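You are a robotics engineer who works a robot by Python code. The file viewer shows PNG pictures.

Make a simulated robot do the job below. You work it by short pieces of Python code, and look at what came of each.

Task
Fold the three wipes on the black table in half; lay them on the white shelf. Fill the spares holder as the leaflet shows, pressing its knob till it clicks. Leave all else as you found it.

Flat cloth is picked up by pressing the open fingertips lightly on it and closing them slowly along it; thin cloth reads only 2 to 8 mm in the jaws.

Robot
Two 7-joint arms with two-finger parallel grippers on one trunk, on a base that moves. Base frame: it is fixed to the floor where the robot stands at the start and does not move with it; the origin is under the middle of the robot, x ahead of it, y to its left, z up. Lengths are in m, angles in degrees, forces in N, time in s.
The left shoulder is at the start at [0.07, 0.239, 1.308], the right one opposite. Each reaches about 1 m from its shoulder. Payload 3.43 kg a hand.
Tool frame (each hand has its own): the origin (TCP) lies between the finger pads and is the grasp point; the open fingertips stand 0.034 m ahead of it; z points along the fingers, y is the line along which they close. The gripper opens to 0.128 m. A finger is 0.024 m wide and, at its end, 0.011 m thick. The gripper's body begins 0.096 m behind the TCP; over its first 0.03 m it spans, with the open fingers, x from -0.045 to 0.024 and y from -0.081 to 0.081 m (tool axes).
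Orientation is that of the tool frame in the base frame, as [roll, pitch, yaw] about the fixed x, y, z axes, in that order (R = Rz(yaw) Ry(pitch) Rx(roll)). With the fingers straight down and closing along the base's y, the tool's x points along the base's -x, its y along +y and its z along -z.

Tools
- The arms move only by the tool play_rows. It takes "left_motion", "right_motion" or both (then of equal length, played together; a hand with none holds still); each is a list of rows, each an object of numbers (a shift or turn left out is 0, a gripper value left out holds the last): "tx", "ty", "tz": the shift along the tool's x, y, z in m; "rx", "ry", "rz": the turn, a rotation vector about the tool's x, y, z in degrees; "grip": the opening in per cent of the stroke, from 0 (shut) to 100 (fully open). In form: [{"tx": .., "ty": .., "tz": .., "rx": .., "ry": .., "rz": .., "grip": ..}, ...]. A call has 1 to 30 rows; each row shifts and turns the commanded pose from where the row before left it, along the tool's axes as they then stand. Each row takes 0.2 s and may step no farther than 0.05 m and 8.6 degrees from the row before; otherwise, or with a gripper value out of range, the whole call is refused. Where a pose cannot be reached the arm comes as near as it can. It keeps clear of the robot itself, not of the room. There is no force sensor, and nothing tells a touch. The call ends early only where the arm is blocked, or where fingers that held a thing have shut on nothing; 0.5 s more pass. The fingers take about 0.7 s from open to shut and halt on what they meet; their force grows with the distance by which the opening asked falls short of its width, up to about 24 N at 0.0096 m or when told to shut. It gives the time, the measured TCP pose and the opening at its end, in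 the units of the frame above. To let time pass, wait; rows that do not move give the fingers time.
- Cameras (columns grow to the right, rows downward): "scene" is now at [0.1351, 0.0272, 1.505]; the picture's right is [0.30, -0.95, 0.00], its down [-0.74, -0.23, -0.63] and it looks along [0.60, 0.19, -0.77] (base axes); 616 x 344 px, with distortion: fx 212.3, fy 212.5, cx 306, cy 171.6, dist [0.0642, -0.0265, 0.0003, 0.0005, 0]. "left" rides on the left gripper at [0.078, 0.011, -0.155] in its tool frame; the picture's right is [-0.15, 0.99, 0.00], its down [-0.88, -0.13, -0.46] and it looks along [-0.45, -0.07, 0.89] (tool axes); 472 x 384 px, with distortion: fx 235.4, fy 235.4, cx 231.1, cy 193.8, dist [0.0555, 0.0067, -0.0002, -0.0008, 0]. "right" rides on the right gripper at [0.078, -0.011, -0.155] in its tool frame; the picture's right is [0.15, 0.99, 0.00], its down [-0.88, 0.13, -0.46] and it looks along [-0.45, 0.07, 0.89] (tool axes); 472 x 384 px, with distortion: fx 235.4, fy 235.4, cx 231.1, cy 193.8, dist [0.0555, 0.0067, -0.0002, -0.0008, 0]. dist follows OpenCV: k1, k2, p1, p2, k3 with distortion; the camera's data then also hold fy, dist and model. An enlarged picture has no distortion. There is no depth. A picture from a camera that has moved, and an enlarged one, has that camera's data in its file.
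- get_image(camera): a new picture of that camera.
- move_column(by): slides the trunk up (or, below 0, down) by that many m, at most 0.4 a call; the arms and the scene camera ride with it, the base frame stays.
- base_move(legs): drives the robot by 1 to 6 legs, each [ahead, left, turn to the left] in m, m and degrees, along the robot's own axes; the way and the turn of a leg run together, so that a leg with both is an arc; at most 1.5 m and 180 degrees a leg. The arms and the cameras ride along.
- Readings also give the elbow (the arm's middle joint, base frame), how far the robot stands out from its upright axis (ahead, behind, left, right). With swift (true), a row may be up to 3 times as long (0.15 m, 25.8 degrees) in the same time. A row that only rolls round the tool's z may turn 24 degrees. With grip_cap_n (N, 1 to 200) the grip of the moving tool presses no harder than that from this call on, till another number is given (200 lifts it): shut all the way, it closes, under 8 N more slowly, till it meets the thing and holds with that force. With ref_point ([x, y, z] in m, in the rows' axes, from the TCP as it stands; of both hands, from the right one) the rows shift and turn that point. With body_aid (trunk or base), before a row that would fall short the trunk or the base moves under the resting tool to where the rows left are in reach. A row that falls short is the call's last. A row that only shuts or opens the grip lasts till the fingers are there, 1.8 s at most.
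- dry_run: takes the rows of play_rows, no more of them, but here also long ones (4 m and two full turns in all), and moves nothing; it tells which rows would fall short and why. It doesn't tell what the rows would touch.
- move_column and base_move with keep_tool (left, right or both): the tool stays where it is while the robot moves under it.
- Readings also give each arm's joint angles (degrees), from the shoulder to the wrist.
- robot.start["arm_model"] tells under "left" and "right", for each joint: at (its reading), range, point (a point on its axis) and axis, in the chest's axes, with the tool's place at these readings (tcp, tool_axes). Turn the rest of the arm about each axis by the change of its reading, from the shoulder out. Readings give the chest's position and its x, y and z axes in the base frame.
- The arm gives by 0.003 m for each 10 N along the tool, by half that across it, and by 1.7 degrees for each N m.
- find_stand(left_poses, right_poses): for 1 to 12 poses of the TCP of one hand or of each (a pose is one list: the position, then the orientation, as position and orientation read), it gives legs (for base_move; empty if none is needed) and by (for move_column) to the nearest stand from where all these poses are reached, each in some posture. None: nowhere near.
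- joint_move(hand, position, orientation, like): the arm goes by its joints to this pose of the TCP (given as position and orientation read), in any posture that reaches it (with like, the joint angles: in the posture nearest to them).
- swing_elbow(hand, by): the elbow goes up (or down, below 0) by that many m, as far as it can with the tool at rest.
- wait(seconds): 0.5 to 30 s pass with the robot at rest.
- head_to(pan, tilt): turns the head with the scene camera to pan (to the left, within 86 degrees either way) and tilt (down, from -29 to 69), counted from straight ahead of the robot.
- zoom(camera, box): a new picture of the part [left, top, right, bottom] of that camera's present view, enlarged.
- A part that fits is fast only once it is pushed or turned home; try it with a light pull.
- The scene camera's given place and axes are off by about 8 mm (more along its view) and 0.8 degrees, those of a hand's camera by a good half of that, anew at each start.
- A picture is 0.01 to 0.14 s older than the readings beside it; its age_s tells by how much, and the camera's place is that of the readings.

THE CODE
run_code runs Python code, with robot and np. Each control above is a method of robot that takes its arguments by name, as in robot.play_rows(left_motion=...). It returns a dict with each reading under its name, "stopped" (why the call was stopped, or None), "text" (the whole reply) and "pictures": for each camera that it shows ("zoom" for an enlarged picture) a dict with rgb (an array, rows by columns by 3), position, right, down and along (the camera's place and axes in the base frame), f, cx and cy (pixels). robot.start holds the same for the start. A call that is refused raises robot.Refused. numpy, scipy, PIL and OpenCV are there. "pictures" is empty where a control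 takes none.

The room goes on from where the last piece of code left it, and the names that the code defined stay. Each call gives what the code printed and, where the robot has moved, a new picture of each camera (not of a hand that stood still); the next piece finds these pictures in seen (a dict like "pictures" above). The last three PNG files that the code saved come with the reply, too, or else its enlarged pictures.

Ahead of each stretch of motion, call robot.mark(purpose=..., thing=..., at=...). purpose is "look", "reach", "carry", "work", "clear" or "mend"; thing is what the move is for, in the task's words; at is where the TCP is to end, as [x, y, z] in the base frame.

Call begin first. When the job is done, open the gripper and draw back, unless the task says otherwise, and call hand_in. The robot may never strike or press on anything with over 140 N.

Request:
begin()

```text
The code runs in /workdir/runs/start0.
time: 0.0
left_position: [0.2183, 0.6666, 1.0114]
left_orientation: [-180.0, -0.1, -180.0]
left_width: 0.1279
left_joint angles: [92.5, 22.8, 100.9, 118.8, 93.9, 78.6, 38.2]
left_elbow: [0.452, 0.435, 1.319]
right_position: [0.442, 0.0184, 1.0852]
right_orientation: [180.0, -0.1, 179.9]
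right_width: 0.1279
right_joint angles: [86.7, 14.5, -83.9, 119.7, -90.4, 96.1, -74.9]
right_elbow: [0.492, -0.315, 1.287]
trunk travel left (down, up): [-0.788, 0.152]
robot x, y, heading: [0.0036, -0.0015, 0.3]
stands out: [0.56, 0.3, 0.75, 0.38]
chest position: [0.005, 0.0021, 1.3079]
chest axes: [[1.0, 0.0, -0.0038], [0.0, 1.0, -0.0016], [0.0038, 0.0016, 1.0]]
head pan, tilt: [17.3, 50.6]
at 0 s; pictures: scene, right, left
```

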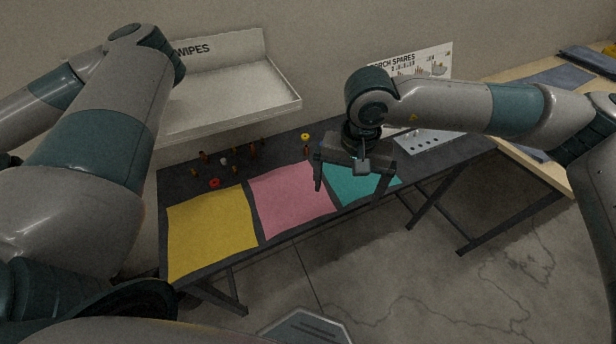

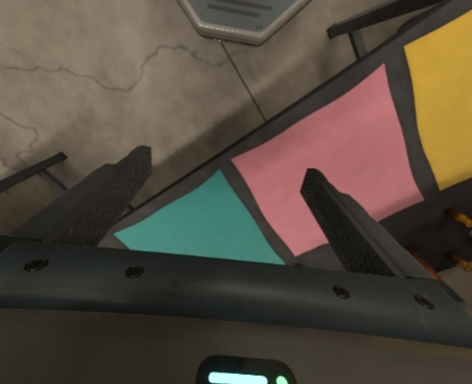

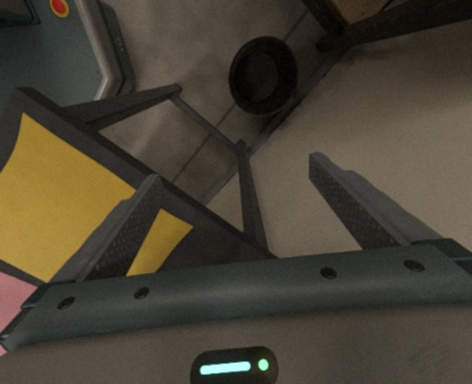

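```python
print(robot.start.keys())
print(robot.start['text'])
for k,v in robot.start['pictures'].items(): print(k,{a:b for a,b in v.items() if a!='rgb'})
print(robot.start['arm_model'])
z=robot.zoom(camera='scene',box=[360,30,470,100])
z=robot.zoom(camera='scene',box=[170,110,330,210])
z=robot.zoom(camera='scene',box=[370,100,490,170])
```

```text
dict_keys(['stopped', 'text', 'time', 'left_position', 'left_orientation', 'left_width', 'left_joint angles', 'left_elbow', 'right_position', 'right_orientation', 'right_width', 'right_joint angles', 'right_elbow', 'trunk travel left (down, up)', 'robot x, y, heading', 'stands out', 'chest position', 'chest axes', 'head pan, tilt', 'pictures', 'arm_model'])
time: 0.0
left_position: [0.2183, 0.6666, 1.0114]
left_orientation: [-180.0, -0.1, -180.0]
left_width: 0.1279
left_joint angles: [92.5, 22.8, 100.9, 118.8, 93.9, 78.6, 38.2]
left_elbow: [0.452, 0.435, 1.319]
right_position: [0.442, 0.0184, 1.0852]
right_orientation: [180.0, -0.1, 179.9]
right_width: 0.1279
right_joint angles: [86.7, 14.5, -83.9, 119.7, -90.4, 96.1, -74.9]
right_elbow: [0.492, -0.315, 1.287]
trunk travel left (down, up): [-0.788, 0.152]
robot x, y, heading: [0.0036, -0.0015, 0.3]
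stands out: [0.56, 0.3, 0.75, 0.38]
chest position: [0.005, 0.0021, 1.3079]
chest axes: [[1.0, 0.0, -0.0038], [0.0, 1.0, -0.0016], [0.0038, 0.0016, 1.0]]
head pan, tilt: [17.3, 50.6]
scene {'position': array([0.1351, 0.0272, 1.505 ]), 'right': array([ 2.975e-01, -9.547e-01,  4.000e-04]), 'down': array([-0.7397, -0.2307, -0.6321]), 'along': array([ 0.6036,  0.1877, -0.7749]), 'f': 212.3, 'cx': 306.0, 'cy': 171.6, 'fy': 212.5, 'dist': array([ 0.0642, -0.0265,  0.0003,  0.0005,  0.    ]), 'model': 'radial', 'age_s': 0.045}
right {'position': array([0.3644, 0.0067, 1.2405]), 'right': array([-1.465e-01,  9.893e-01, -9.000e-04]), 'down': array([0.8804, 0.1308, 0.4558]), 'along': array([ 0.451,  0.066, -0.89 ]), 'f': 235.4, 'cx': 231.1, 'cy': 193.8, 'fy': 235.4, 'dist': array([ 0.0555,  0.0067, -0.0002, -0.0008,  0.    ]), 'model': 'radial', 'age_s': 0.036}
left {'position': array([0.1419, 0.6789, 1.167 ]), 'right': array([1.445e-01, 9.895e-01, 6.000e-04]), 'down': array([ 0.8808, -0.1289,  0.4558]), 'along': array([ 0.4511, -0.0653, -0.8901]), 'f': 235.4, 'cx': 231.1, 'cy': 193.8, 'fy': 235.4, 'dist': array([ 0.0555,  0.0067, -0.0002, -0.0008,  0.    ]), 'model': 'radial', 'age_s': 0.043}
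{'left': {'at': [92.47, 22.79, 100.88, 118.81, 93.95, 78.57, 38.24], 'range': [[-66.0, 170.0], [-23.0, 147.0], [-147.0, 147.0], [2.0, 144.0], [-164.0, 164.0], [-115.0, 115.0], [-172.0, 172.0]], 'point': [[0.065, 0.1612, 0.0009], [0.065, 0.2373, 0.001], [0.1834, 0.2871, 0.0066], [0.4474, 0.4329, 0.0131], [0.3851, 0.5235, -0.0105], [0.2091, 0.6625, -0.0564], [0.2094, 0.6627, -0.1114]], 'axis': [[0.0, -1.0, -0.0016], [-0.047, -0.0016, 0.9989], [-0.9209, -0.3874, -0.0439], [-0.1192, 0.1725, 0.9778], [0.769, -0.6069, 0.2008], [-0.6184, -0.7858, -0.0071], [-0.0065, -0.004, 1.0]], 'slides': [False, False, False, False, False, False, False], 'tcp': [0.2106, 0.6634, -0.2924], 'tool_axes': [[-1.0, -0.0007, -0.0065], [-0.0007, 1.0, 0.004], [0.0065, 0.004, -1.0]]}, 'right': {'at': [86.69, 14.49, -83.93, 119.69, -90.36, 96.14, -74.94], 'range': [[-66.0, 170.0], [-23.0, 147.0], [-147.0, 147.0], [2.0, 144.0], [-164.0, 164.0], [-115.0, 115.0], [-172.0, 172.0]], 'point': [[0.065, -0.1654, 0.0003], [0.065, -0.2415, 0.0002], [0.1893, -0.2737, -0.0065], [0.4875, -0.3172, -0.0192], [0.4912, -0.2053, -0.0076], [0.4321, 0.0144, 0.017], [0.4325, 0.0146, -0.038]], 'axis': [[0.0, -1.0, -0.0016], [-0.0539, 0.0016, -0.9985], [0.9668, -0.25, -0.0526], [0.0271, -0.104, 0.9942], [-0.2581, 0.9601, 0.1075], [-0.9659, -0.2589, -0.007], [0.0066, 0.0024, -1.0]], 'slides': [False, False, False, False, False, False, False], 'tcp': [0.4337, 0.015, -0.219], 'tool_axes': [[-1.0, 0.0009, -0.0066], [0.0009, 1.0, 0.0024], [0.0066, 0.0024, -1.0]]}}
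at 0 s; pictures: 002_zoom.png, 003_zoom.png, 004_zoom.png
```

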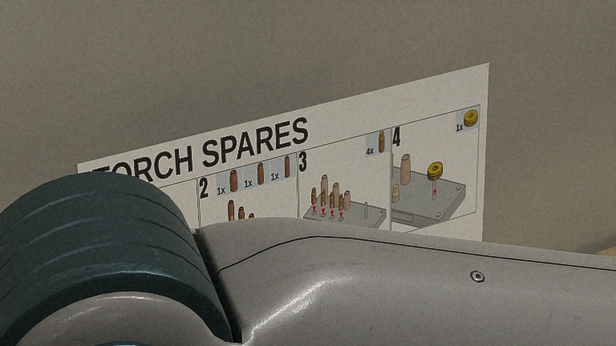

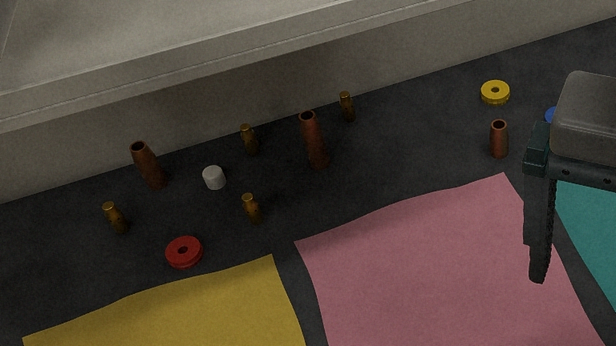

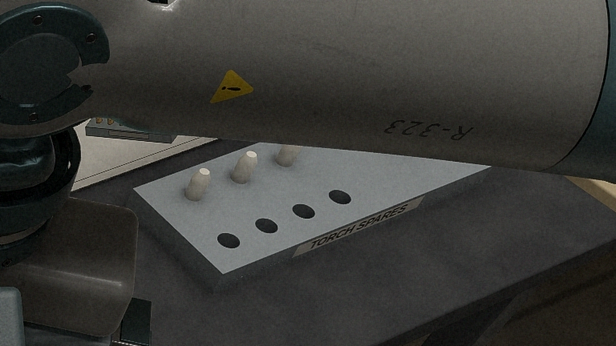

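```python
import cv2
from PIL import Image
from scipy.spatial.transform import Rotation as Rot
np.set_printoptions(precision=4,suppress=True)
def ray(p,u,v):
    f=p['f'];fy=p.get('fy',f) or f
    if p.get('dist') is not None:
        K=np.array([[f,0,p['cx']],[0,fy,p['cy']],[0,0,1.]])
        x,y=cv2.undistortPoints(np.array([[[u,v]]],float),K,np.array(p['dist']))[0,0]
    else: x,y=(u-p['cx'])/f,(v-p['cy'])/fy
    d=x*np.array(p['right'])+y*np.array(p['down'])+np.array(p['along'])
    return np.array(p['position']),d/np.linalg.norm(d)
def onz(p,u,v,z):
    o,d=ray(p,u,v); return o+d*(z-o[2])/d[2]
def tri(*obs):
    A=np.zeros((3,3));b=np.zeros(3);rs=[]
    for p,u,v in obs:
        o,d=ray(p,u,v);M=np.eye(3)-np.outer(d,d);A+=M;b+=M@o;rs.append((o,M))
    X=np.linalg.solve(A,b)
    return X,[float(np.linalg.norm(M@(X-o))) for o,M in rs]
def proj(p,X):
    d=np.array(X,float)-p['position'];c=np.array([d@p['right'],d@p['down'],d@p['along']])
    f=p['f'];fy=p.get('fy',f) or f
    K=np.array([[f,0,p['cx']],[0,fy,p['cy']],[0,0,1.]])
    D=np.array(p['dist']) if p.get('dist') is not None else np.zeros(5)
    return cv2.projectPoints(c[None],np.zeros(3),np.zeros(3),K,D)[0][0,0]
def save(p,name,s=2,gamma=1.0,box=None):
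    im=p['rgb'] if isinstance(p,dict) else p
    if box: im=im[box[1]:box[3],box[0]:box[2]]
    im=(255*(im/255.)**gamma).astype(np.uint8)
    Image.fromarray(cv2.resize(im,None,fx=s,fy=s,interpolation=cv2.INTER_CUBIC)).save(name)
S0=robot.start['pictures']
save(S0['scene'],'a.png',3,0.7)
save(S0['right'],'b.png',2,0.8)
save(S0['left'],'c.png',2,0.7)
print({a:b for a,b in z['pictures']['zoom'].items() if a!='rgb'})
```

```text
{'position': array([0.1351, 0.0272, 1.505 ]), 'right': array([ 0.2975, -0.9547,  0.0004]), 'down': array([-0.7397, -0.2307, -0.6321]), 'along': array([ 0.6036,  0.1877, -0.7749]), 'f': 1064.2, 'cx': -297.0, 'cy': 354.4, 'age_s': 0.045}
at 0 s; pictures: a.png, b.png, c.png
```

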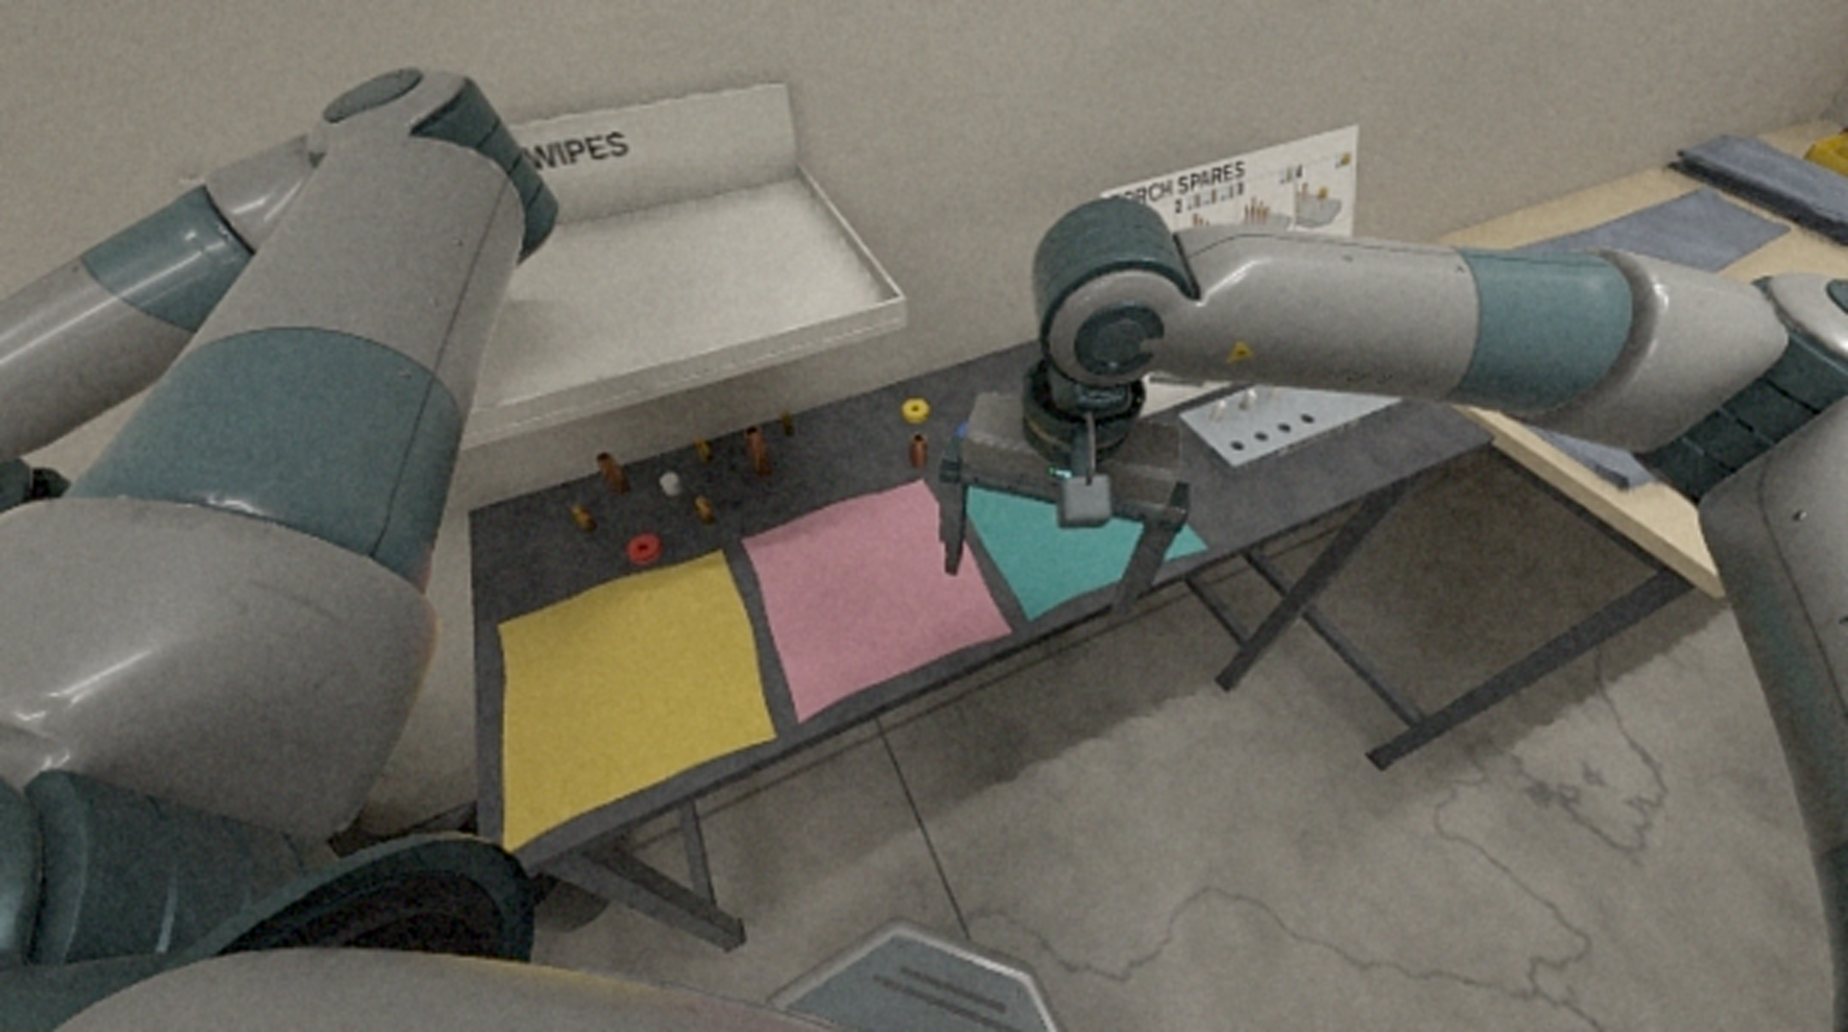

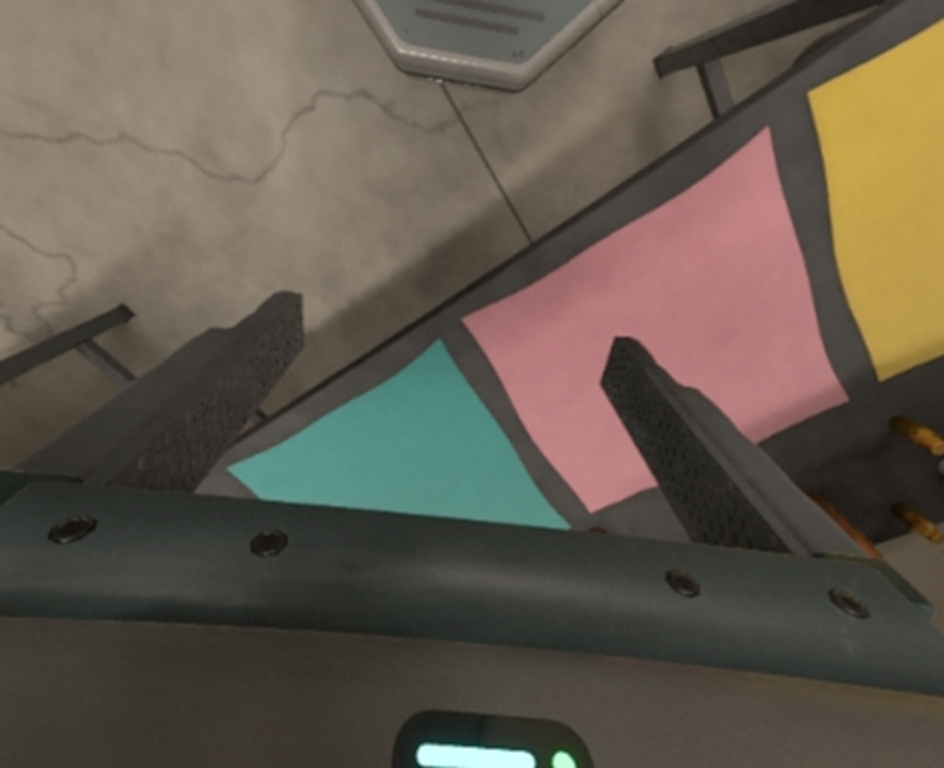

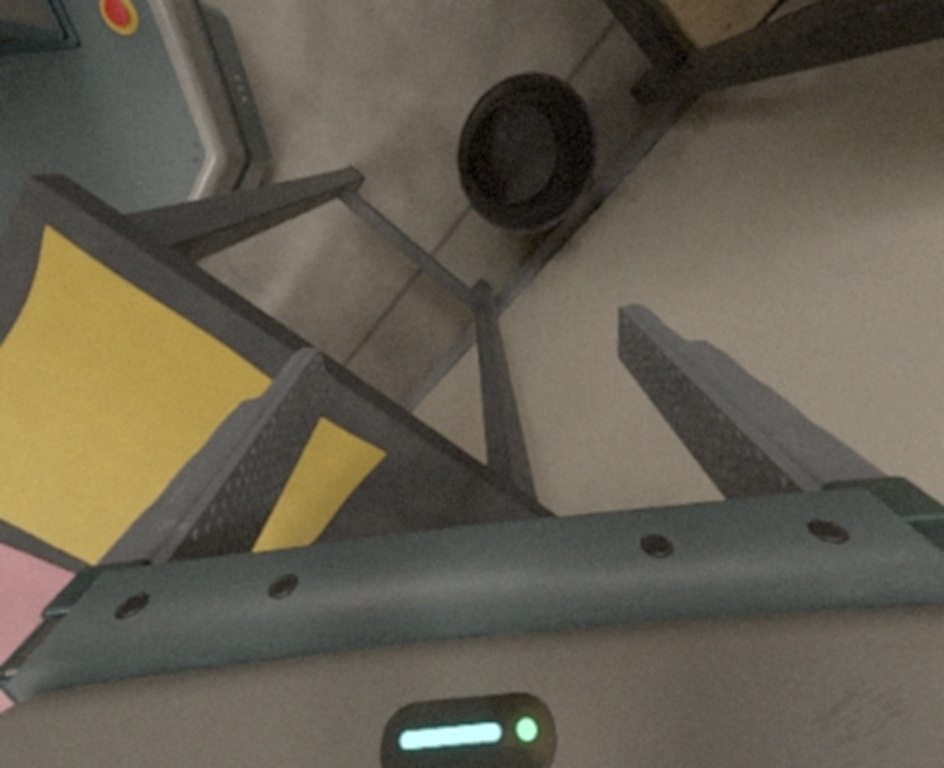

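```python
def sc(u,v): return (S0['scene'],(u+.5)/3-.5,(v+.5)/3-.5)
def rc(u,v): return (S0['right'],(u+.5)/2-.5,(v+.5)/2-.5)
def lc(u,v): return (S0['left'],(u+.5)/2-.5,(v+.5)/2-.5)
for n,o in dict(pinkNL=[sc(798,722),rc(769,126)],pinkNR=[sc(1012,632),rc(462,319)],pinkFR=[sc(923,480),rc(591,513)],pinkFL=[sc(743,539),rc(849,400)],
  yNR=[sc(776,737),rc(808,94)],yFR=[sc(722,551),rc(880,381),lc(93,565)],yFL=[sc(499,625),lc(386,454)],yNL=[sc(505,852),lc(46,225)],tNL=[sc(1030,619),rc(441,338)],tNR=[sc(1208,548),rc(227,468)]).items():
    print(n,tri(*o))
Z={}
for n,b in dict(shelf=[140,10,320,160],shelfR=[240,20,320,120],parts1=[185,135,255,195],parts2=[240,120,330,170],leaf=[400,35,460,85],leaf2=[365,45,425,85]).items():
    Z[n]=robot.zoom(camera='scene',box=b)['pictures']['zoom']
save(Z['parts1'],'a.png',2,0.6);save(Z['parts2'],'b.png',2,0.6);save(Z['leaf'],'c.png',2,0.8)
```

```text
pinkNL (array([0.3311, 0.2105, 0.8762]), [0.006115083258298904, 0.006115083258298825])
pinkNR (array([0.4763, 0.0271, 0.9109]), [0.004825057672029696, 0.004825057672029686])
pinkFR (array([0.7033, 0.1987, 0.8454]), [0.006878350217105009, 0.006878350217104995])
pinkFL (array([0.5222, 0.3748, 0.8683]), [0.007308849667523356, 0.007308849667523579])
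yNR (array([0.3117, 0.2258, 0.8754]), [0.005421088834204355, 0.005421088834204463])
yFR (array([0.4542, 0.3472, 0.9014]), [0.03374718208283742, 0.027604823620808492, 0.05542460896073279])
yFL (array([0.3465, 0.588 , 0.8593]), [0.0003342729467483653, 0.0003342729467484389])
yNL (array([0.1554, 0.4238, 0.8567]), [0.001772100590966212, 0.001772100590966153])
tNL (array([0.4844, 0.0131, 0.9326]), [0.00423539731883417, 0.004235397318834168])
tNR (array([ 0.6341, -0.1526,  0.9219]), [0.005631867217964878, 0.0056318672179649495])
at 0 s; pictures: a.png, b.png, c.png
```

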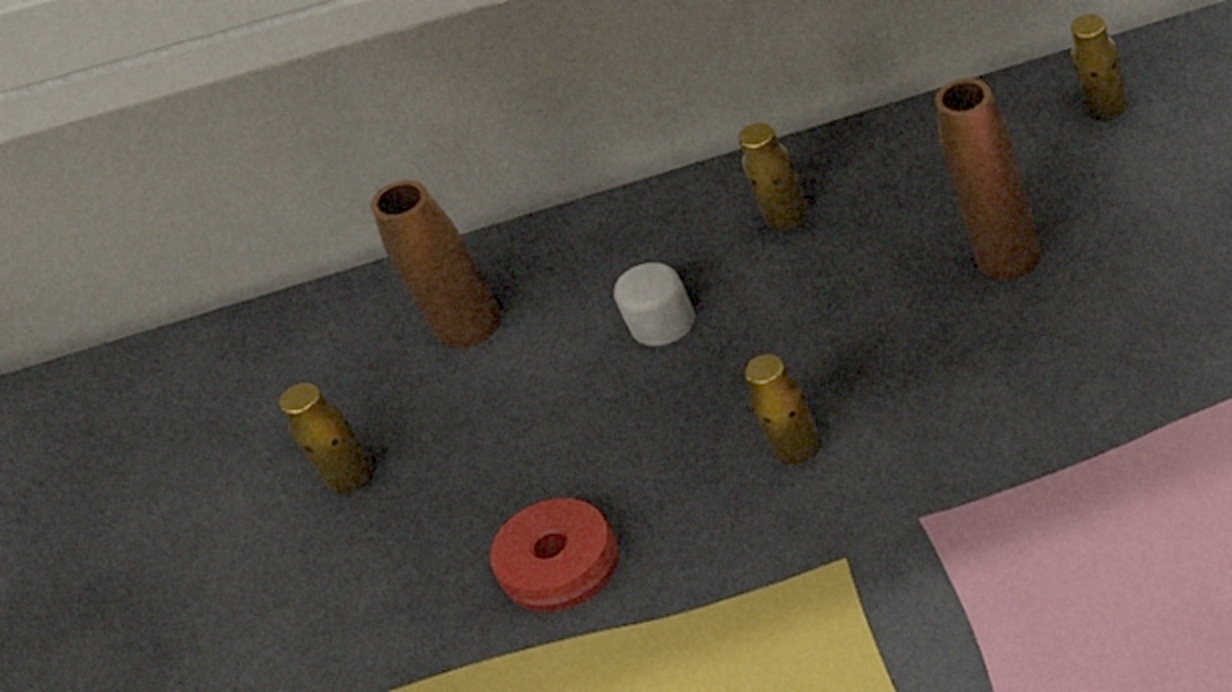

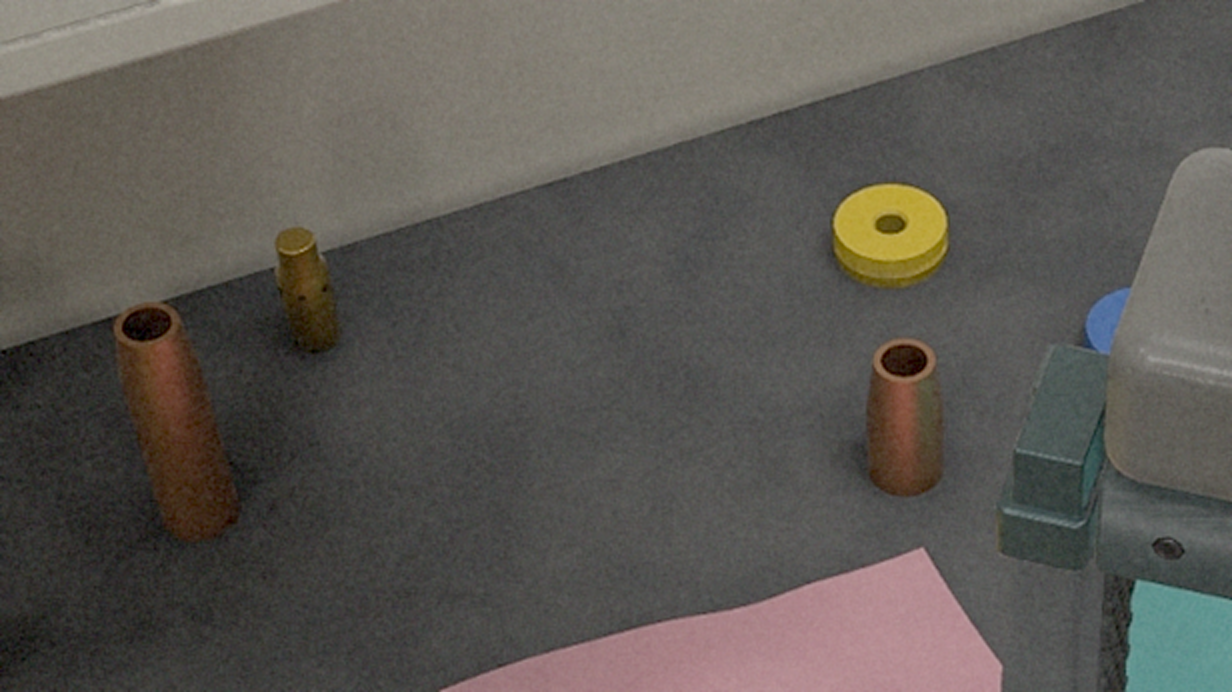

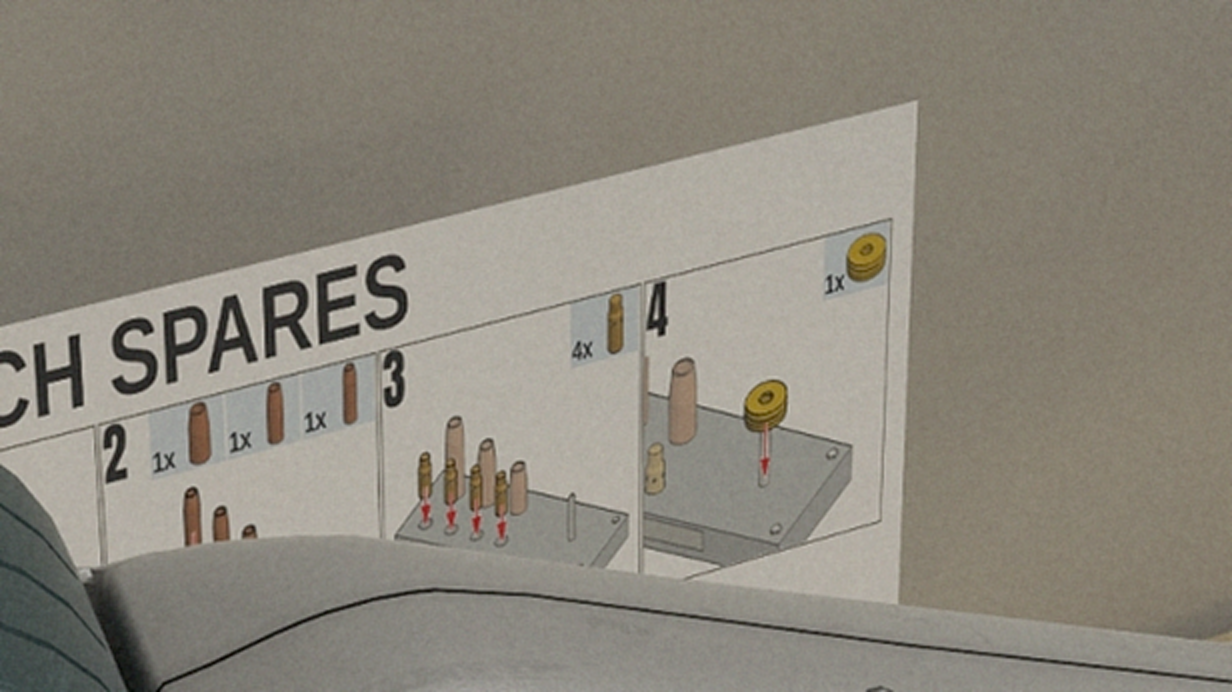

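```python
ZT=0.86
def P(o,z=ZT): return onz(*o,z)
for n,o in dict(tabFL=sc(470,511),tabF2=sc(1030,345),tabN1=sc(530,868),tabN2=sc(1490,437),tabNLl=lc(33,177),tabL2=lc(545,517),tabNr1=rc(240,432),tabNr2=rc(880,15),
   pinkNL=sc(798,722),pinkNLr=rc(769,126),pinkNR=sc(1012,632),pinkNRr=rc(462,319),pinkFR=sc(923,480),pinkFRr=rc(591,513),pinkFL=sc(743,539),pinkFLr=rc(849,400),
   yNR=sc(776,737),yFR=sc(722,551),yFL=sc(499,625),yNL=sc(505,852),tNL=sc(1030,619),tNR=sc(1208,548)).items(): print(n,P(o))
print('floor wall',onz(*lc(500,310),0),onz(*lc(690,100),0),onz(*lc(415,410),0))
print('legs',onz(*sc(735,950),0),onz(*sc(1225,688),0),onz(*sc(1380,768),0),onz(*lc(355,180),0),onz(*lc(483,290),0))
save(Z['shelf'],'a.png',2,0.8);save(Z['shelfR'],'b.png',2,0.8)
```

```text
tabFL [0.4735 0.7363 0.86  ]
tabF2 [1.0413 0.1163 0.86  ]
tabN1 [0.1527 0.3922 0.86  ]
tabN2 [ 1.0118 -0.5374  0.86  ]
tabNLl [0.1288 0.4343 0.86  ]
tabL2 [0.4289 0.7076 0.86  ]
tabNr1 [ 0.6339 -0.1654  0.86  ]
tabNr2 [0.2659 0.2503 0.86  ]
pinkNL [0.3398 0.2209 0.86  ]
pinkNLr [0.3269 0.2131 0.86  ]
pinkNR [0.5067 0.0322 0.86  ]
pinkNRr [0.4925 0.0247 0.86  ]
pinkFR [0.6995 0.197  0.86  ]
pinkFRr [0.6822 0.1886 0.86  ]
pinkFL [0.5352 0.3845 0.86  ]
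pinkFLr [0.5186 0.3757 0.86  ]
yNR [0.3193 0.2357 0.86  ]
yFR [0.5107 0.4006 0.86  ]
yFL [0.3459 0.5872 0.86  ]
yNL [0.1571 0.4219 0.86  ]
tNL [0.5294 0.016  0.86  ]
tNR [ 0.6952 -0.1741  0.86  ]
floor wall [0.5247 0.7204 0.    ] [0.139  1.1557 0.    ] [0.783  0.4486 0.    ]
legs [0.1716 0.4098 0.    ] [ 1.0097 -0.4907  0.    ] [ 0.9175 -0.8172  0.    ] [0.1791 0.4301 0.    ] [0.4669 0.6837 0.    ]
at 0 s; pictures: a.png, b.png
```

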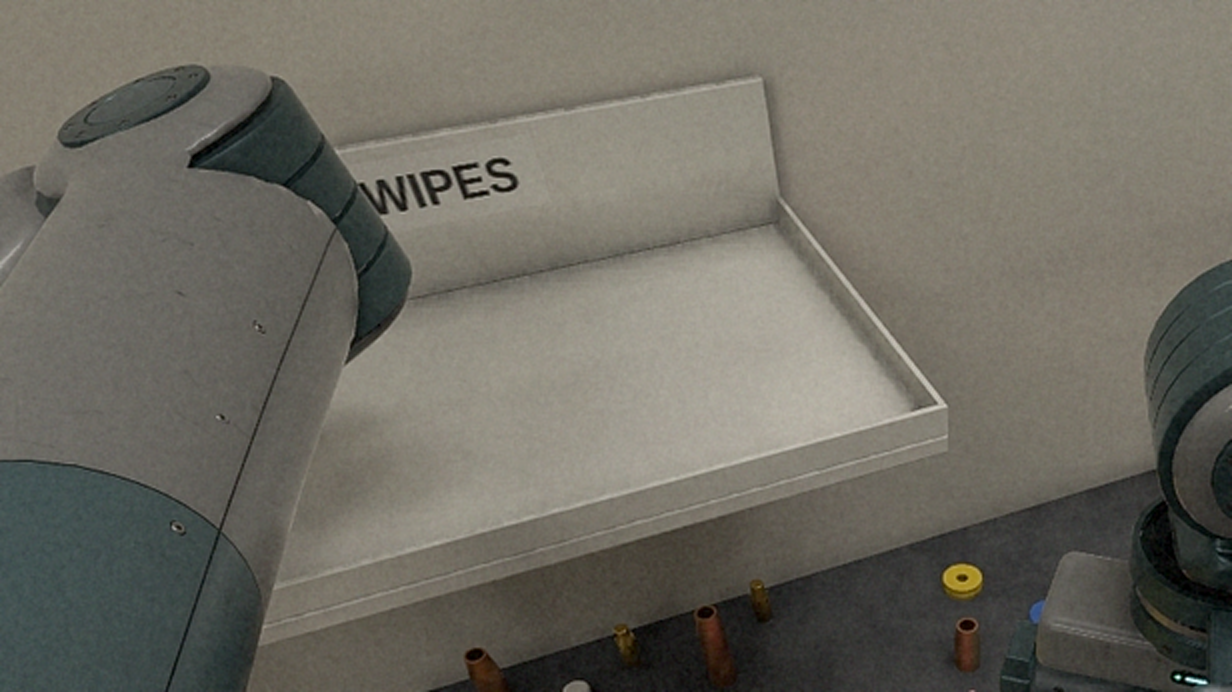

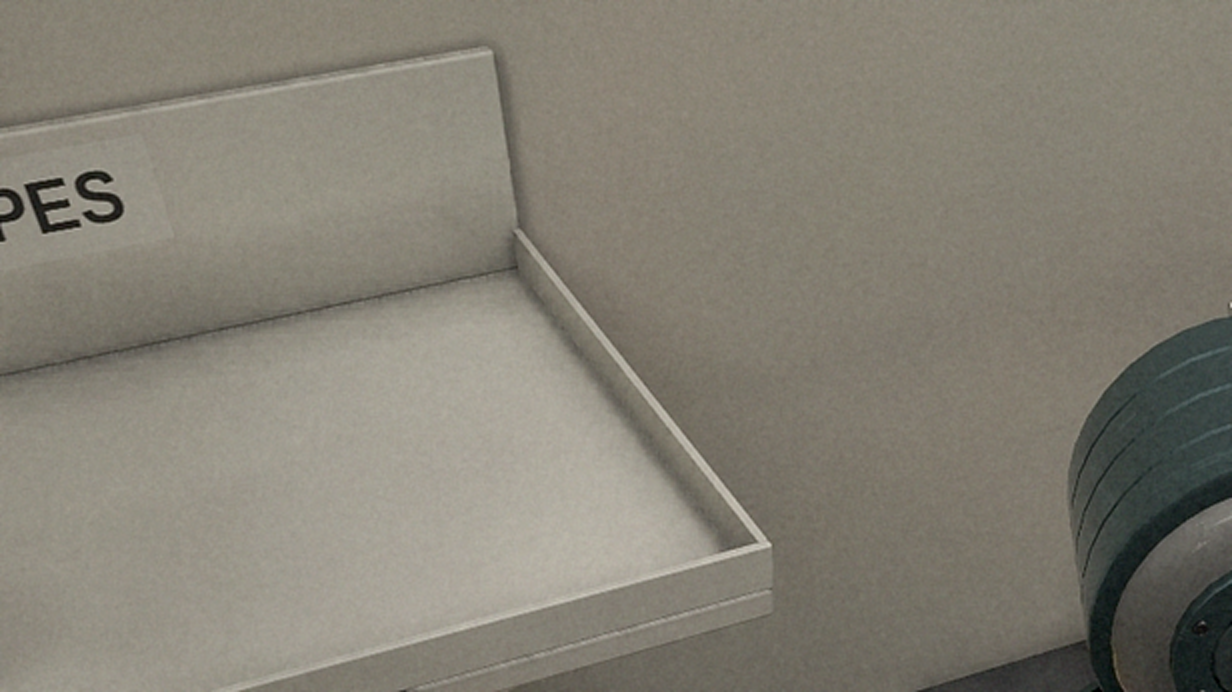

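```python
TH=np.radians(42.5)
RT=Rot.from_euler('z',TH).as_matrix()
def T(p): return RT.T@np.array(p,float)   # base->table axes (a away, b left, z)
def B(p): return RT@np.array(p,float)
def ona(p,u,v,a):
    o,d=ray(p,u,v);o=T(o);d=T(d);return o+d*(a-o[0])/d[0]
def h(p,u,v,s=2): return (p,(u+.5)/s-.5,(v+.5)/s-.5)
for a in (0.86,0.88):
    top=ona(*h(Z['shelfR'],492,50),a);rim=ona(*h(Z['shelfR'],518,230),a);fl=ona(*h(Z['shelfR'],516,267),a)
    fr=T(onz(*h(Z['shelfR'],769,544),rim[2]))
    print(top,rim,fl,fr,ona(*h(Z['shelfR'],772,589),fr[0]),ona(*h(Z['shelfR'],772,612),fr[0]))
    print(' left',T(onz(*h(Z['shelf'],275,588),rim[2])),' label',ona(*h(Z['shelf'],420,190),a))
parts=dict(d1=(1,348,468),nM=(1,465,318),wh=(1,662,318),d2=(1,783,212),d3=(1,795,443),nL=(1,1008,252),d4=(1,1104,102),red=(1,555,565),nS=(2,905,468),yel=(2,890,250),blue=(2,1145,345))
for n,(i,u,v) in parts.items(): print(n,T(onz(*h(Z['parts%d'%i],u,v),ZT)))
for n,o in dict(tabFL=sc(470,511),tabN2=sc(1490,437),pinkNL=sc(798,722),pinkNR=sc(1012,632),pinkFR=sc(923,480),pinkFL=sc(743,539),
   yNR=sc(776,737),yFR=sc(722,551),yFL=sc(499,625),yNL=sc(505,852),tNL=sc(1030,619),tNR=sc(1208,548)).items(): print(n,T(P(o)))
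print('holder',T(onz(*sc(1180,415),.89)),T(onz(*sc(1234,465),.89)),T(onz(*sc(1400,398),.89)))
print('hands',T(robot.start['left_position']),T(robot.start['right_position']))
print('base',[T(onz(*rc(*q),0.25)) for q in [(400,68),(520,88),(620,0)]],[T(onz(*lc(*q),0.25)) for q in [(248,165),(205,0)]])
```

```text
[ 0.86   -0.2722  1.2702] [ 0.86   -0.2729  1.196 ] [ 0.86   -0.2695  1.1798] [ 0.569  -0.2708  1.196 ] [ 0.569  -0.2717  1.1771] [ 0.569  -0.2715  1.1672]
 left [0.5639 0.0657 1.196 ]  label [ 0.86   -0.0468  1.2395]
[ 0.88   -0.2777  1.2639] [ 0.88   -0.2783  1.1877] [ 0.88   -0.2748  1.171 ] [ 0.5811 -0.2762  1.1877] [ 0.5811 -0.2771  1.1682] [ 0.5811 -0.2769  1.1581]
 left [0.5759 0.0694 1.1877]  label [ 0.88   -0.0462  1.2323]
d1 [0.7539 0.0901 0.86  ]
nM [0.8059 0.0441 0.86  ]
wh [ 0.7766 -0.0182  0.86  ]
d2 [ 0.8097 -0.0685  0.86  ]
d3 [ 0.7013 -0.0469  0.86  ]
nL [ 0.7558 -0.1366  0.86  ]
d4 [ 0.8155 -0.1917  0.86  ]
red [0.6841 0.0351 0.86  ]
nS [ 0.6805 -0.3369  0.86  ]
yel [ 0.7719 -0.3745  0.86  ]
blue [ 0.697  -0.4289  0.86  ]
tabFL [0.8466 0.223  0.86  ]
tabN2 [ 0.3829 -1.0798  0.86  ]
pinkNL [ 0.3998 -0.0667  0.86  ]
pinkNR [ 0.3954 -0.3186  0.86  ]
pinkFR [ 0.6488 -0.3273  0.86  ]
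pinkFL [ 0.6544 -0.0781  0.86  ]
yNR [ 0.3947 -0.0419  0.86  ]
yFR [ 0.6471 -0.0497  0.86  ]
yFL [0.6517 0.1993 0.86  ]
yNL [0.4008 0.2049 0.86  ]
tNL [ 0.4011 -0.3459  0.86  ]
tNR [ 0.3949 -0.598   0.86  ]
holder [ 0.5812 -0.6968  0.89  ] [ 0.4738 -0.6958  0.89  ] [ 0.4767 -0.995   0.89  ]
hands [0.6113 0.344  1.0114] [ 0.3383 -0.285   1.0852]
base [array([ 0.1207, -0.2689,  0.25  ]), array([ 0.2603, -0.1121,  0.25  ]), array([0.2529, 0.0782, 0.25  ])] [array([0.3   , 0.1425, 0.25  ]), array([0.1569, 0.3008, 0.25  ])]
at 0 s; pictures: none, as the robot has not moved
```

```python
from scipy.optimize import least_squares
AM=robot.start['arm_model']
def fk(hand,q):
    m=AM[hand];R=np.eye(3);t=np.zeros(3);pts=[]
    for i in range(7):
        p=np.array(m['point'][i]);ax=np.array(m['axis'][i]);ax=ax/np.linalg.norm(ax)
        pts.append(R@p+t)
        Ri=Rot.from_rotvec(ax*np.radians(q[i]-m['at'][i])).as_matrix()
        t=t+R@(p-Ri@p);R=R@Ri
    return R@np.array(m['tcp'])+t,R@np.array(m['tool_axes']).T,np.array(pts)
def ori(tilt,yaw=0,far=False,lean=0):
    # table axes. tilt: fingers point away by this much; far: camera on the far/top side; lean about table a
    R0=np.diag([1.,-1,-1]) if far else np.diag([-1.,1,-1])
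    return Rot.from_euler('x',lean,degrees=True).as_matrix()@Rot.from_euler('z',yaw,degrees=True).as_matrix()@Rot.from_euler('y',-tilt,degrees=True).as_matrix()@R0
def ik(hand,p,R,q0):
    rg=np.array(AM[hand]['range']);q0=np.clip(q0,rg[:,0]+1,rg[:,1]-1)
    def f(q):
        t,Rr,_=fk(hand,q);return np.r_[(t-p)*1000,Rot.from_matrix(R.T@Rr).as_rotvec()*300,(q-q0)*0.01]
    s=least_squares(f,q0,bounds=(rg[:,0],rg[:,1]));return s.x,np.linalg.norm(s.fun[:6])
def test(ch,name,hand,p,R,q0):
    q,e=ik(hand,np.array(p)-ch,R,np.array(q0,float));t,_,pts=fk(hand,q)
    print(name,hand,'err%.1f'%e,q.round(0),'elb',(pts[3]+ch).round(2),'wr',(pts[5]+ch).round(2))
ch=np.array([0,-0.2,1.308])
qL=[60,40,70,110,60,70,38];qR=[60,40,-70,100,-60,70,100]
for n,b in (('teal',-.47),('pink',-.195),('yel',.08)):
    test(ch,n,'left',[.42,b,.895],ori(30),qL);test(ch,n,'right',[.615,b,.895],ori(30,far=True),qR)
for n,b in (('s1',-.25),('s3',.12)):
  for z_ in (1.35,1.21):
    test(ch,n,'left',[.63,b,z_],ori(30),qL);test(ch,n,'right',[.825,b,z_],ori(30,far=True),qR)
test(ch,'d1','right',[.754,.09,.89],ori(50,20,True),qR)
test(ch,'d4','right',[.815,-.19,.89],ori(50,0,True),qR)
test(ch,'pin','right',[.53,-.93,.93],ori(50,-20,True),qR)
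print([T(onz(*lc(*q),z_)) for q,z_ in [((640,95),0),((695,48),0.2),((530,150),0.2)]])
```

```text
teal left err379.2 [ 60. -23. 147.   2.  57.  57. 172.] elb [ 0.4  -0.11  1.09] wr [ 0.68 -0.26  0.95]
teal right err0.0 [  62.   51.  -88.  113. -143.   68.   72.] elb [ 0.33 -0.75  1.17] wr [ 0.5  -0.47  1.1 ]
pink left err235.3 [ 91. -23. 147. 142. 142.  96.  40.] elb [ 0.47 -0.11  1.29] wr [0.3  0.1  1.09]
pink right err0.0 [  73.   15. -101.  101. -140.   80.   96.] elb [ 0.47 -0.52  1.18] wr [ 0.5 -0.2  1.1]
yel left err15.0 [ 93. -23. 147. 142. 158.  80.  39.] elb [ 0.47 -0.11  1.3 ] wr [0.3 0.1 1.1]
yel right err0.1 [  65.  -23.  -91.   56. -144.   80.   84.] elb [ 0.41 -0.24  1.15] wr [0.5  0.08 1.1 ]
s1 left err0.0 [ 108.    9.  -76.   91. -101.  102. -100.] elb [0.47 0.07 1.45] wr [ 0.51 -0.25  1.55]
s1 right err0.0 [111.   8. -91.  54. -96.  83.  46.] elb [ 0.46 -0.47  1.46] wr [ 0.71 -0.25  1.55]
s1 left err229.1 [116. -23. 147.  34.  50.  83. 172.] elb [ 0.44 -0.11  1.46] wr [ 0.77 -0.15  1.48]
s1 right err0.0 [ 101.   12.  -93.   66. -104.   76.   56.] elb [ 0.48 -0.5   1.39] wr [ 0.71 -0.25  1.41]
s3 left err49.9 [ 96. -23.  58.  98. 109. 115. 115.] elb [ 0.47 -0.1   1.37] wr [0.54 0.17 1.56]
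s3 right err109.0 [ 110.  -23.  -90.   32. -100.   72.   56.] elb [ 0.42 -0.24  1.44] wr [0.63 0.01 1.51]
s3 left err0.0 [139. -23. 141. 116.  91.  44.  95.] elb [ 0.35 -0.11  1.6 ] wr [0.51 0.12 1.41]
s3 right err91.7 [  98.  -23.  -90.   36. -110.   69.   61.] elb [ 0.44 -0.24  1.36] wr [0.64 0.03 1.39]
d1 right err0.5 [  63.  -23.  -91.   36. -159.   45.   67.] elb [ 0.4  -0.24  1.14] wr [0.58 0.03 1.04]
d4 right err0.0 [  73.    6. -105.   67. -155.   57.   92.] elb [ 0.47 -0.46  1.17] wr [ 0.63 -0.19  1.04]
pin right err4.7 [ 110.   90. -147.   96. -164.   21.   87.] elb [ 0.09 -0.87  1.29] wr [ 0.36 -0.87  1.09]
[array([0.7958, 0.701 , 0.    ]), array([0.7767, 0.7455, 0.2   ]), array([0.6652, 0.4738, 0.2   ])]
at 0 s; pictures: none, as the robot has not moved
```

```python
rng=np.random.default_rng(0)
def ikm(hand,p,R,n=8,extra=None):
    rg=np.array(AM[hand]['range']);mid=rg.mean(1);half=(rg[:,1]-rg[:,0])/2;s=1 if hand=='left' else -1
    def f(q):
        t,Rr,_=fk(hand,q);return np.r_[(t-p)*1000,Rot.from_matrix(R.T@Rr).as_rotvec()*300,((q-mid)/half)**3*1.0]
    out=[]
    for i in range(n):
        q0=np.array([rng.uniform(20,100),rng.uniform(0,60),s*rng.uniform(20,100),rng.uniform(60,130),s*rng.uniform(30,140),rng.uniform(30,100),rng.uniform(-150,150)])
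        r=least_squares(f,q0,bounds=(rg[:,0],rg[:,1]),max_nfev=40);out.append((r.cost,r.x,np.linalg.norm(r.fun[:6])))
        if i>=2 and min(o[2] for o in out)<0.3: break
    c,q,e=min(out,key=lambda o:o[0]);return q,e,np.min(np.minimum(q-rg[:,0],rg[:,1]-q))
def test(st,name,hand,p,R):
    ch=np.array(st[:3]);Rh=Rot.from_euler('z',st[3],degrees=True).as_matrix()
    q,e,m=ikm(hand,Rh.T@(np.array(p)-ch),Rh.T@R);t,_,pts=fk(hand,q)
    print(name,hand,'err%.1f m%.0f'%(e,m),q.round(0),'elb',(Rh@pts[3]+ch).round(2),'wr',(Rh@pts[5]+ch).round(2))
for st in ([0,-.2,1.308,0],[0.05,-.1,1.308,0]):
  print(st)
  for n,b in (('teal',-.47),('pink',-.195),('yel',.08)):
    for nr,fr in (('left','right'),('right','left')):
        test(st,n+' near',nr,[.42,b,.895],ori(30));test(st,n+' far',fr,[.615,b,.895],ori(30,far=True))
```

```text
[0, -0.2, 1.308, 0]
teal near left err0.0 m1 [  66.  -22. -105.   88. -139.   97.  -66.] elb [ 0.41 -0.15  1.14] wr [ 0.3  -0.47  1.1 ]
teal far right err0.0 m21 [  61.   51.  -86.  113. -143.   69.   71.] elb [ 0.32 -0.75  1.17] wr [ 0.5  -0.47  1.1 ]
teal near right err0.0 m1 [ 39.  60. -78. 143.  19. -85.  82.] elb [ 0.22 -0.8   1.12] wr [ 0.3  -0.47  1.1 ]
teal far left err49.2 m0 [ 32. -23. -52.  73. 164.  88.  54.] elb [ 0.29 -0.15  0.99] wr [ 0.46 -0.43  1.08]
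pink near left err235.3 m0 [ 91. -23. 147. 142. 142.  96.  40.] elb [ 0.47 -0.11  1.29] wr [0.3  0.1  1.09]
pink far right err0.0 m37 [  77.   14. -107.  101.   42.  -77.  -80.] elb [ 0.47 -0.52  1.2 ] wr [ 0.5  -0.19  1.1 ]
pink near right err0.0 m14 [  70.   10. -111.  128.   34. -101.  122.] elb [ 0.46 -0.49  1.15] wr [ 0.3  -0.19  1.1 ]
pink far left err0.0 m2 [ 19. -15. -22. 103. 162.  97.  17.] elb [ 0.23 -0.08  0.93] wr [ 0.5 -0.2  1.1]
yel near left err15.0 m0 [ 93. -23. 147. 142. 158.  80.  39.] elb [ 0.47 -0.11  1.3 ] wr [0.3 0.1 1.1]
yel far right err0.2 m0 [  65.  -23.  -92.   56. -144.   80.   84.] elb [ 0.41 -0.24  1.15] wr [0.5  0.08 1.1 ]
yel near right err0.0 m0 [  61.  -23. -101.   85. -145.  100.  -71.] elb [ 0.4  -0.24  1.12] wr [0.3  0.08 1.1 ]
yel far left err0.0 m0 [ 24. -22.  30. 113. 164.  96. -35.] elb [ 0.26 -0.11  0.95] wr [0.5  0.08 1.1 ]
[0.05, -0.1, 1.308, 0]
teal near left err252.2 m0 [-26. -23. -43. 113. 160.  59. 172.] elb [-0.03 -0.05  0.95] wr [ 0.26 -0.21  1.01]
teal far right err0.0 m22 [  43.   64.  -67.  119. -142.   65.   60.] elb [ 0.27 -0.71  1.16] wr [ 0.5  -0.47  1.1 ]
teal near right err2.6 m0 [ 29.  80. -76. 144.  15. -65.  81.] elb [ 0.17 -0.76  1.22] wr [ 0.3  -0.47  1.1 ]
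teal far left err59.7 m0 [  61.  -23.  -90.   64. -149.   81.   89.] elb [ 0.45 -0.06  1.12] wr [ 0.49 -0.39  1.1 ]
pink near left err0.0 m7 [  -3.  -15.  -54.  122.  144.  108. -146.] elb [0.11 0.   0.9 ] wr [ 0.3  -0.19  1.1 ]
pink far right err0.1 m18 [  68.   30.  -98.  118. -146.   84.   94.] elb [ 0.47 -0.53  1.16] wr [ 0.5 -0.2  1.1]
pink near right err0.0 m1 [  58.   26. -107.  143.   21. -109.  114.] elb [ 0.45 -0.5   1.09] wr [ 0.3  -0.19  1.1 ]
pink far left err0.1 m23 [  71.    4. -101.  100. -141.   87.  102.] elb [0.52 0.14 1.16] wr [ 0.5  -0.19  1.1 ]
yel near left err26.8 m0 [ -13.   -2.  -17.  144.  164.  103. -172.] elb [0.05 0.11 0.89] wr [0.32 0.06 1.09]
yel far right err0.0 m14 [  75.   -9. -107.   86. -134.   81.  106.] elb [ 0.52 -0.24  1.2 ] wr [0.5  0.08 1.1 ]
yel near right err0.0 m7 [  70.  -16. -112.  108.   44. -101.  129.] elb [ 0.49 -0.19  1.16] wr [0.3  0.08 1.1 ]
yel far left err0.0 m0 [ 11. -19.   6. 121. 164.  99. -15.] elb [0.22 0.   0.92] wr [0.5  0.08 1.1 ]
at 0 s; pictures: none, as the robot has not moved
```

```python
_A={h_:(np.array(AM[h_]['point']),np.array(AM[h_]['axis'])/np.linalg.norm(AM[h_]['axis'],axis=1)[:,None],np.array(AM[h_]['at']),np.array(AM[h_]['tcp']),Rot.from_matrix(np.array(AM[h_]['tool_axes']).T).as_matrix(),np.array(AM[h_]['range'])) for h_ in AM}
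def fkj(hand,q):
    Pn,Ax,at,tcp,TA,rg=_A[hand];R=np.eye(3);t=np.zeros(3);pts=np.zeros((7,3));axs=np.zeros((7,3));d=np.radians(q-at)
    for i in range(7):
        pts[i]=R@Pn[i]+t;axs[i]=R@Ax[i];Ri=cv2.Rodrigues(Ax[i]*d[i])[0];t=t+R@(Pn[i]-Ri@Pn[i]);R=R@Ri
    x=R@tcp+t
    return x,R@TA,pts,np.r_[np.cross(axs,x-pts).T,axs.T*0.3]
def ikf(hand,p,R,q0,it=40):
    rg=_A[hand][5];mid=rg.mean(1);half=(rg[:,1]-rg[:,0])/2;q=np.array(q0,float)
    for k in range(it):
        x,Rr,pts,J=fkj(hand,q);e=np.r_[p-x,cv2.Rodrigues(R@Rr.T)[0].ravel()*0.3]
        Ji=J.T@np.linalg.inv(J@J.T+1e-4*np.eye(6));g=-((q-mid)/half)**5*(0.25 if k<it-6 else 0)
        dq=Ji@e+(np.eye(7)-Ji@J)@g;m=np.abs(dq).max()
        if m>0.35:dq*=0.35/m
        q=np.clip(q+np.degrees(dq),rg[:,0],rg[:,1])
    return q,np.linalg.norm(e)*1000,np.min(np.minimum(q-rg[:,0],rg[:,1]-q)),pts
def sol(st,hand,p,R):
    ch=np.array(st[:3]);Rh=Rot.from_euler('z',st[3],degrees=True).as_matrix();s=1 if hand=='left' else -1
    far=R[0,0]>0 
    q0=[80,15,s*90,105,s*110,85,(-s*95 if far else s*80)]
    q,e,m,pts=ikf(hand,Rh.T@(np.array(p)-ch),Rh.T@R,q0)
    return q,e,(m if e<1 else -e),Rh@pts[3]+ch
import itertools,time
t0=time.time();res=[]
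for nr,fr in (('left','right'),):
  for hd,a0,db,zc in itertools.product((0,20,40),(-.2,-.1,0.0),(-.3,-.2,-.1,0,.1),(1.31,1.44)):
    st=[a0,db,zc,hd]
    n_=sol(st,nr,[.42,0,.895],ori(18));f_=sol(st,fr,[.615,0,.895],ori(27,far=True))
    res.append((min(n_[2],f_[2]),st,n_,f_))
res.sort(key=lambda r:-r[0])
for m,st,n_,f_ in res[:25]: print(round(m),st,n_[0].round(0),n_[3].round(2),f_[0].round(0),f_[3].round(2))
print(time.time()-t0)
```

```text
-71 [0.0, -0.3, 1.31, 0] [ 99. -23. 146. 138. 145.  62.  47.] [ 0.47 -0.21  1.35] [  71.  -23. -102.   48. -128.   73.   86.] [ 0.43 -0.34  1.18]
-133 [-0.1, -0.2, 1.44, 0] [ 90. -23. 147. 112. 153.  40.  59.] [ 0.37 -0.11  1.41] [  60.  -23. -105.   11. -123.   48.   61.] [ 0.29 -0.24  1.24]
-150 [-0.2, -0.3, 1.44, 20] [ 89. -23. 147.  77. 105.  24.  94.] [ 0.21 -0.06  1.41] [  66.   -9. -111.   25. -115.   51.   74.] [ 0.22 -0.24  1.25]
-150 [-0.2, -0.2, 1.31, 0] [107. -23. 147. 107. 121.  32.  86.] [ 0.26 -0.11  1.4 ] [  74.  -17. -104.   25. -114.   58.   59.] [ 0.23 -0.24  1.18]
-153 [-0.2, -0.2, 1.44, 0] [ 89. -23. 147.  93. 132.  29.  80.] [ 0.27 -0.11  1.41] [  64.  -16. -114.   25. -116.   49.   67.] [ 0.19 -0.25  1.24]
-158 [-0.1, -0.2, 1.31, 0] [108. -23. 147. 126. 142.  42.  64.] [ 0.36 -0.11  1.41] [  75.  -17. -103.   47. -122.   65.   76.] [ 0.35 -0.28  1.2 ]
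-161 [0.0, -0.2, 1.44, 0] [ 86. -23. 147. 126. 164.  55.  48.] [ 0.46 -0.11  1.38] [  63.  -16. -109.   55. -136.   65.   91.] [ 0.42 -0.29  1.25]
-185 [0.0, -0.2, 1.31, 0] [104. -23. 147. 143. 157.  56.  50.] [ 0.46 -0.11  1.38] [  76.  -12. -106.   72. -127.   75.   96.] [ 0.46 -0.32  1.2 ]
-198 [-0.1, -0.3, 1.44, 20] [ 92. -23. 147. 100. 138.  33.  59.] [ 0.31 -0.06  1.43] [  64.  -15. -105.   23. -122.   54.   77.] [ 0.34 -0.25  1.25]
-204 [0.0, -0.3, 1.44, 20] [ 91. -23. 147. 116. 154.  46.  41.] [ 0.41 -0.06  1.42] [  66.   -6. -109.   56. -132.   67.  102.] [ 0.47 -0.3   1.26]
-204 [0.0, -0.3, 1.44, 0] [ 81. -23. 145. 123. 156.  61.  49.] [ 0.46 -0.21  1.35] [  58.  -23. -107.   32. -135.   62.   83.] [ 0.38 -0.34  1.22]
-211 [-0.2, -0.3, 1.31, 20] [106. -23. 147.  94. 102.  31.  95.] [ 0.2  -0.06  1.4 ] [  75.  -10. -104.   25. -112.   60.   67.] [ 0.24 -0.22  1.19]
-219 [-0.2, -0.1, 1.44, 0] [ 92. -23. 147.  95. 137.  23.  82.] [ 0.27 -0.01  1.43] [  65.  -14. -113.   25. -112.   45.   59.] [ 0.2  -0.15  1.25]
-226 [0.0, -0.3, 1.31, 20] [110. -23. 147. 132. 144.  48.  47.] [ 0.4  -0.06  1.42] [  78.   -2. -107.   73. -124.   77.  106.] [ 0.52 -0.32  1.22]
-236 [-0.1, -0.3, 1.31, 20] [110. -23. 147. 115. 128.  37.  66.] [ 0.29 -0.06  1.42] [  77.   -4. -104.   53. -121.   69.   88.] [ 0.41 -0.31  1.21]
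-265 [-0.2, -0.1, 1.31, 0] [110. -23. 147. 111. 125.  28.  91.] [ 0.25 -0.01  1.43] [  75.  -14. -100.   30. -115.   57.   55.] [ 0.26 -0.21  1.2 ]
-273 [-0.1, -0.3, 1.31, 0] [103. -23. 145. 123. 133.  49.  62.] [ 0.36 -0.21  1.37] [  67.  -23.  -97.    2. -111.   51.   38.] [ 0.32 -0.34  1.16]
-276 [-0.2, -0.3, 1.31, 0] [101. -23. 140. 105. 117.  43.  84.] [ 0.27 -0.21  1.36] [  73.  -17. -105.   25. -117.   61.   66.] [ 0.22 -0.34  1.18]
-278 [-0.2, -0.3, 1.44, 0] [ 82. -23. 133.  92. 128.  43.  86.] [ 0.26 -0.21  1.36] [  63.  -16. -114.   25. -121.   54.   73.] [ 0.19 -0.35  1.24]
-293 [-0.1, -0.3, 1.44, 0] [ 84. -23. 140. 109. 144.  50.  64.] [ 0.36 -0.21  1.37] [  61.  -20. -113.   25. -124.   56.   76.] [ 0.28 -0.35  1.23]
-297 [0.0, -0.1, 1.44, 0] [ 87. -23. 147. 131. 164.  51.  57.] [ 0.46 -0.01  1.39] [  65.   -1. -110.   74. -140.   67.   96.] [ 0.45 -0.3   1.25]
-303 [-0.1, -0.1, 1.44, 0] [ 94. -23. 147. 117. 164.  36.  58.] [ 0.37 -0.01  1.44] [  65.   -8. -107.   49. -131.   55.   78.] [ 0.34 -0.25  1.26]
-329 [-0.1, -0.1, 1.31, 0] [112. -23. 147. 133. 152.  39.  68.] [ 0.35 -0.01  1.44] [  77.   -2. -104.   68. -125.   67.   82.] [ 0.38 -0.3   1.21]
-331 [0.0, -0.1, 1.31, 0] [107. -23. 147. 144. 164.  54.  58.] [ 0.46 -0.01  1.4 ] [  78.    1. -107.   89. -130.   75.   99.] [ 0.48 -0.32  1.21]
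-333 [-0.2, -0.2, 1.44, 20] [ 94. -23. 147.  90. 124.  21.  82.] [0.21 0.04 1.44] [  64.  -10. -100.    9. -114.   45.   56.] [ 0.26 -0.18  1.25]
1.194953441619873
at 0 s; pictures: none, as the robot has not moved
```

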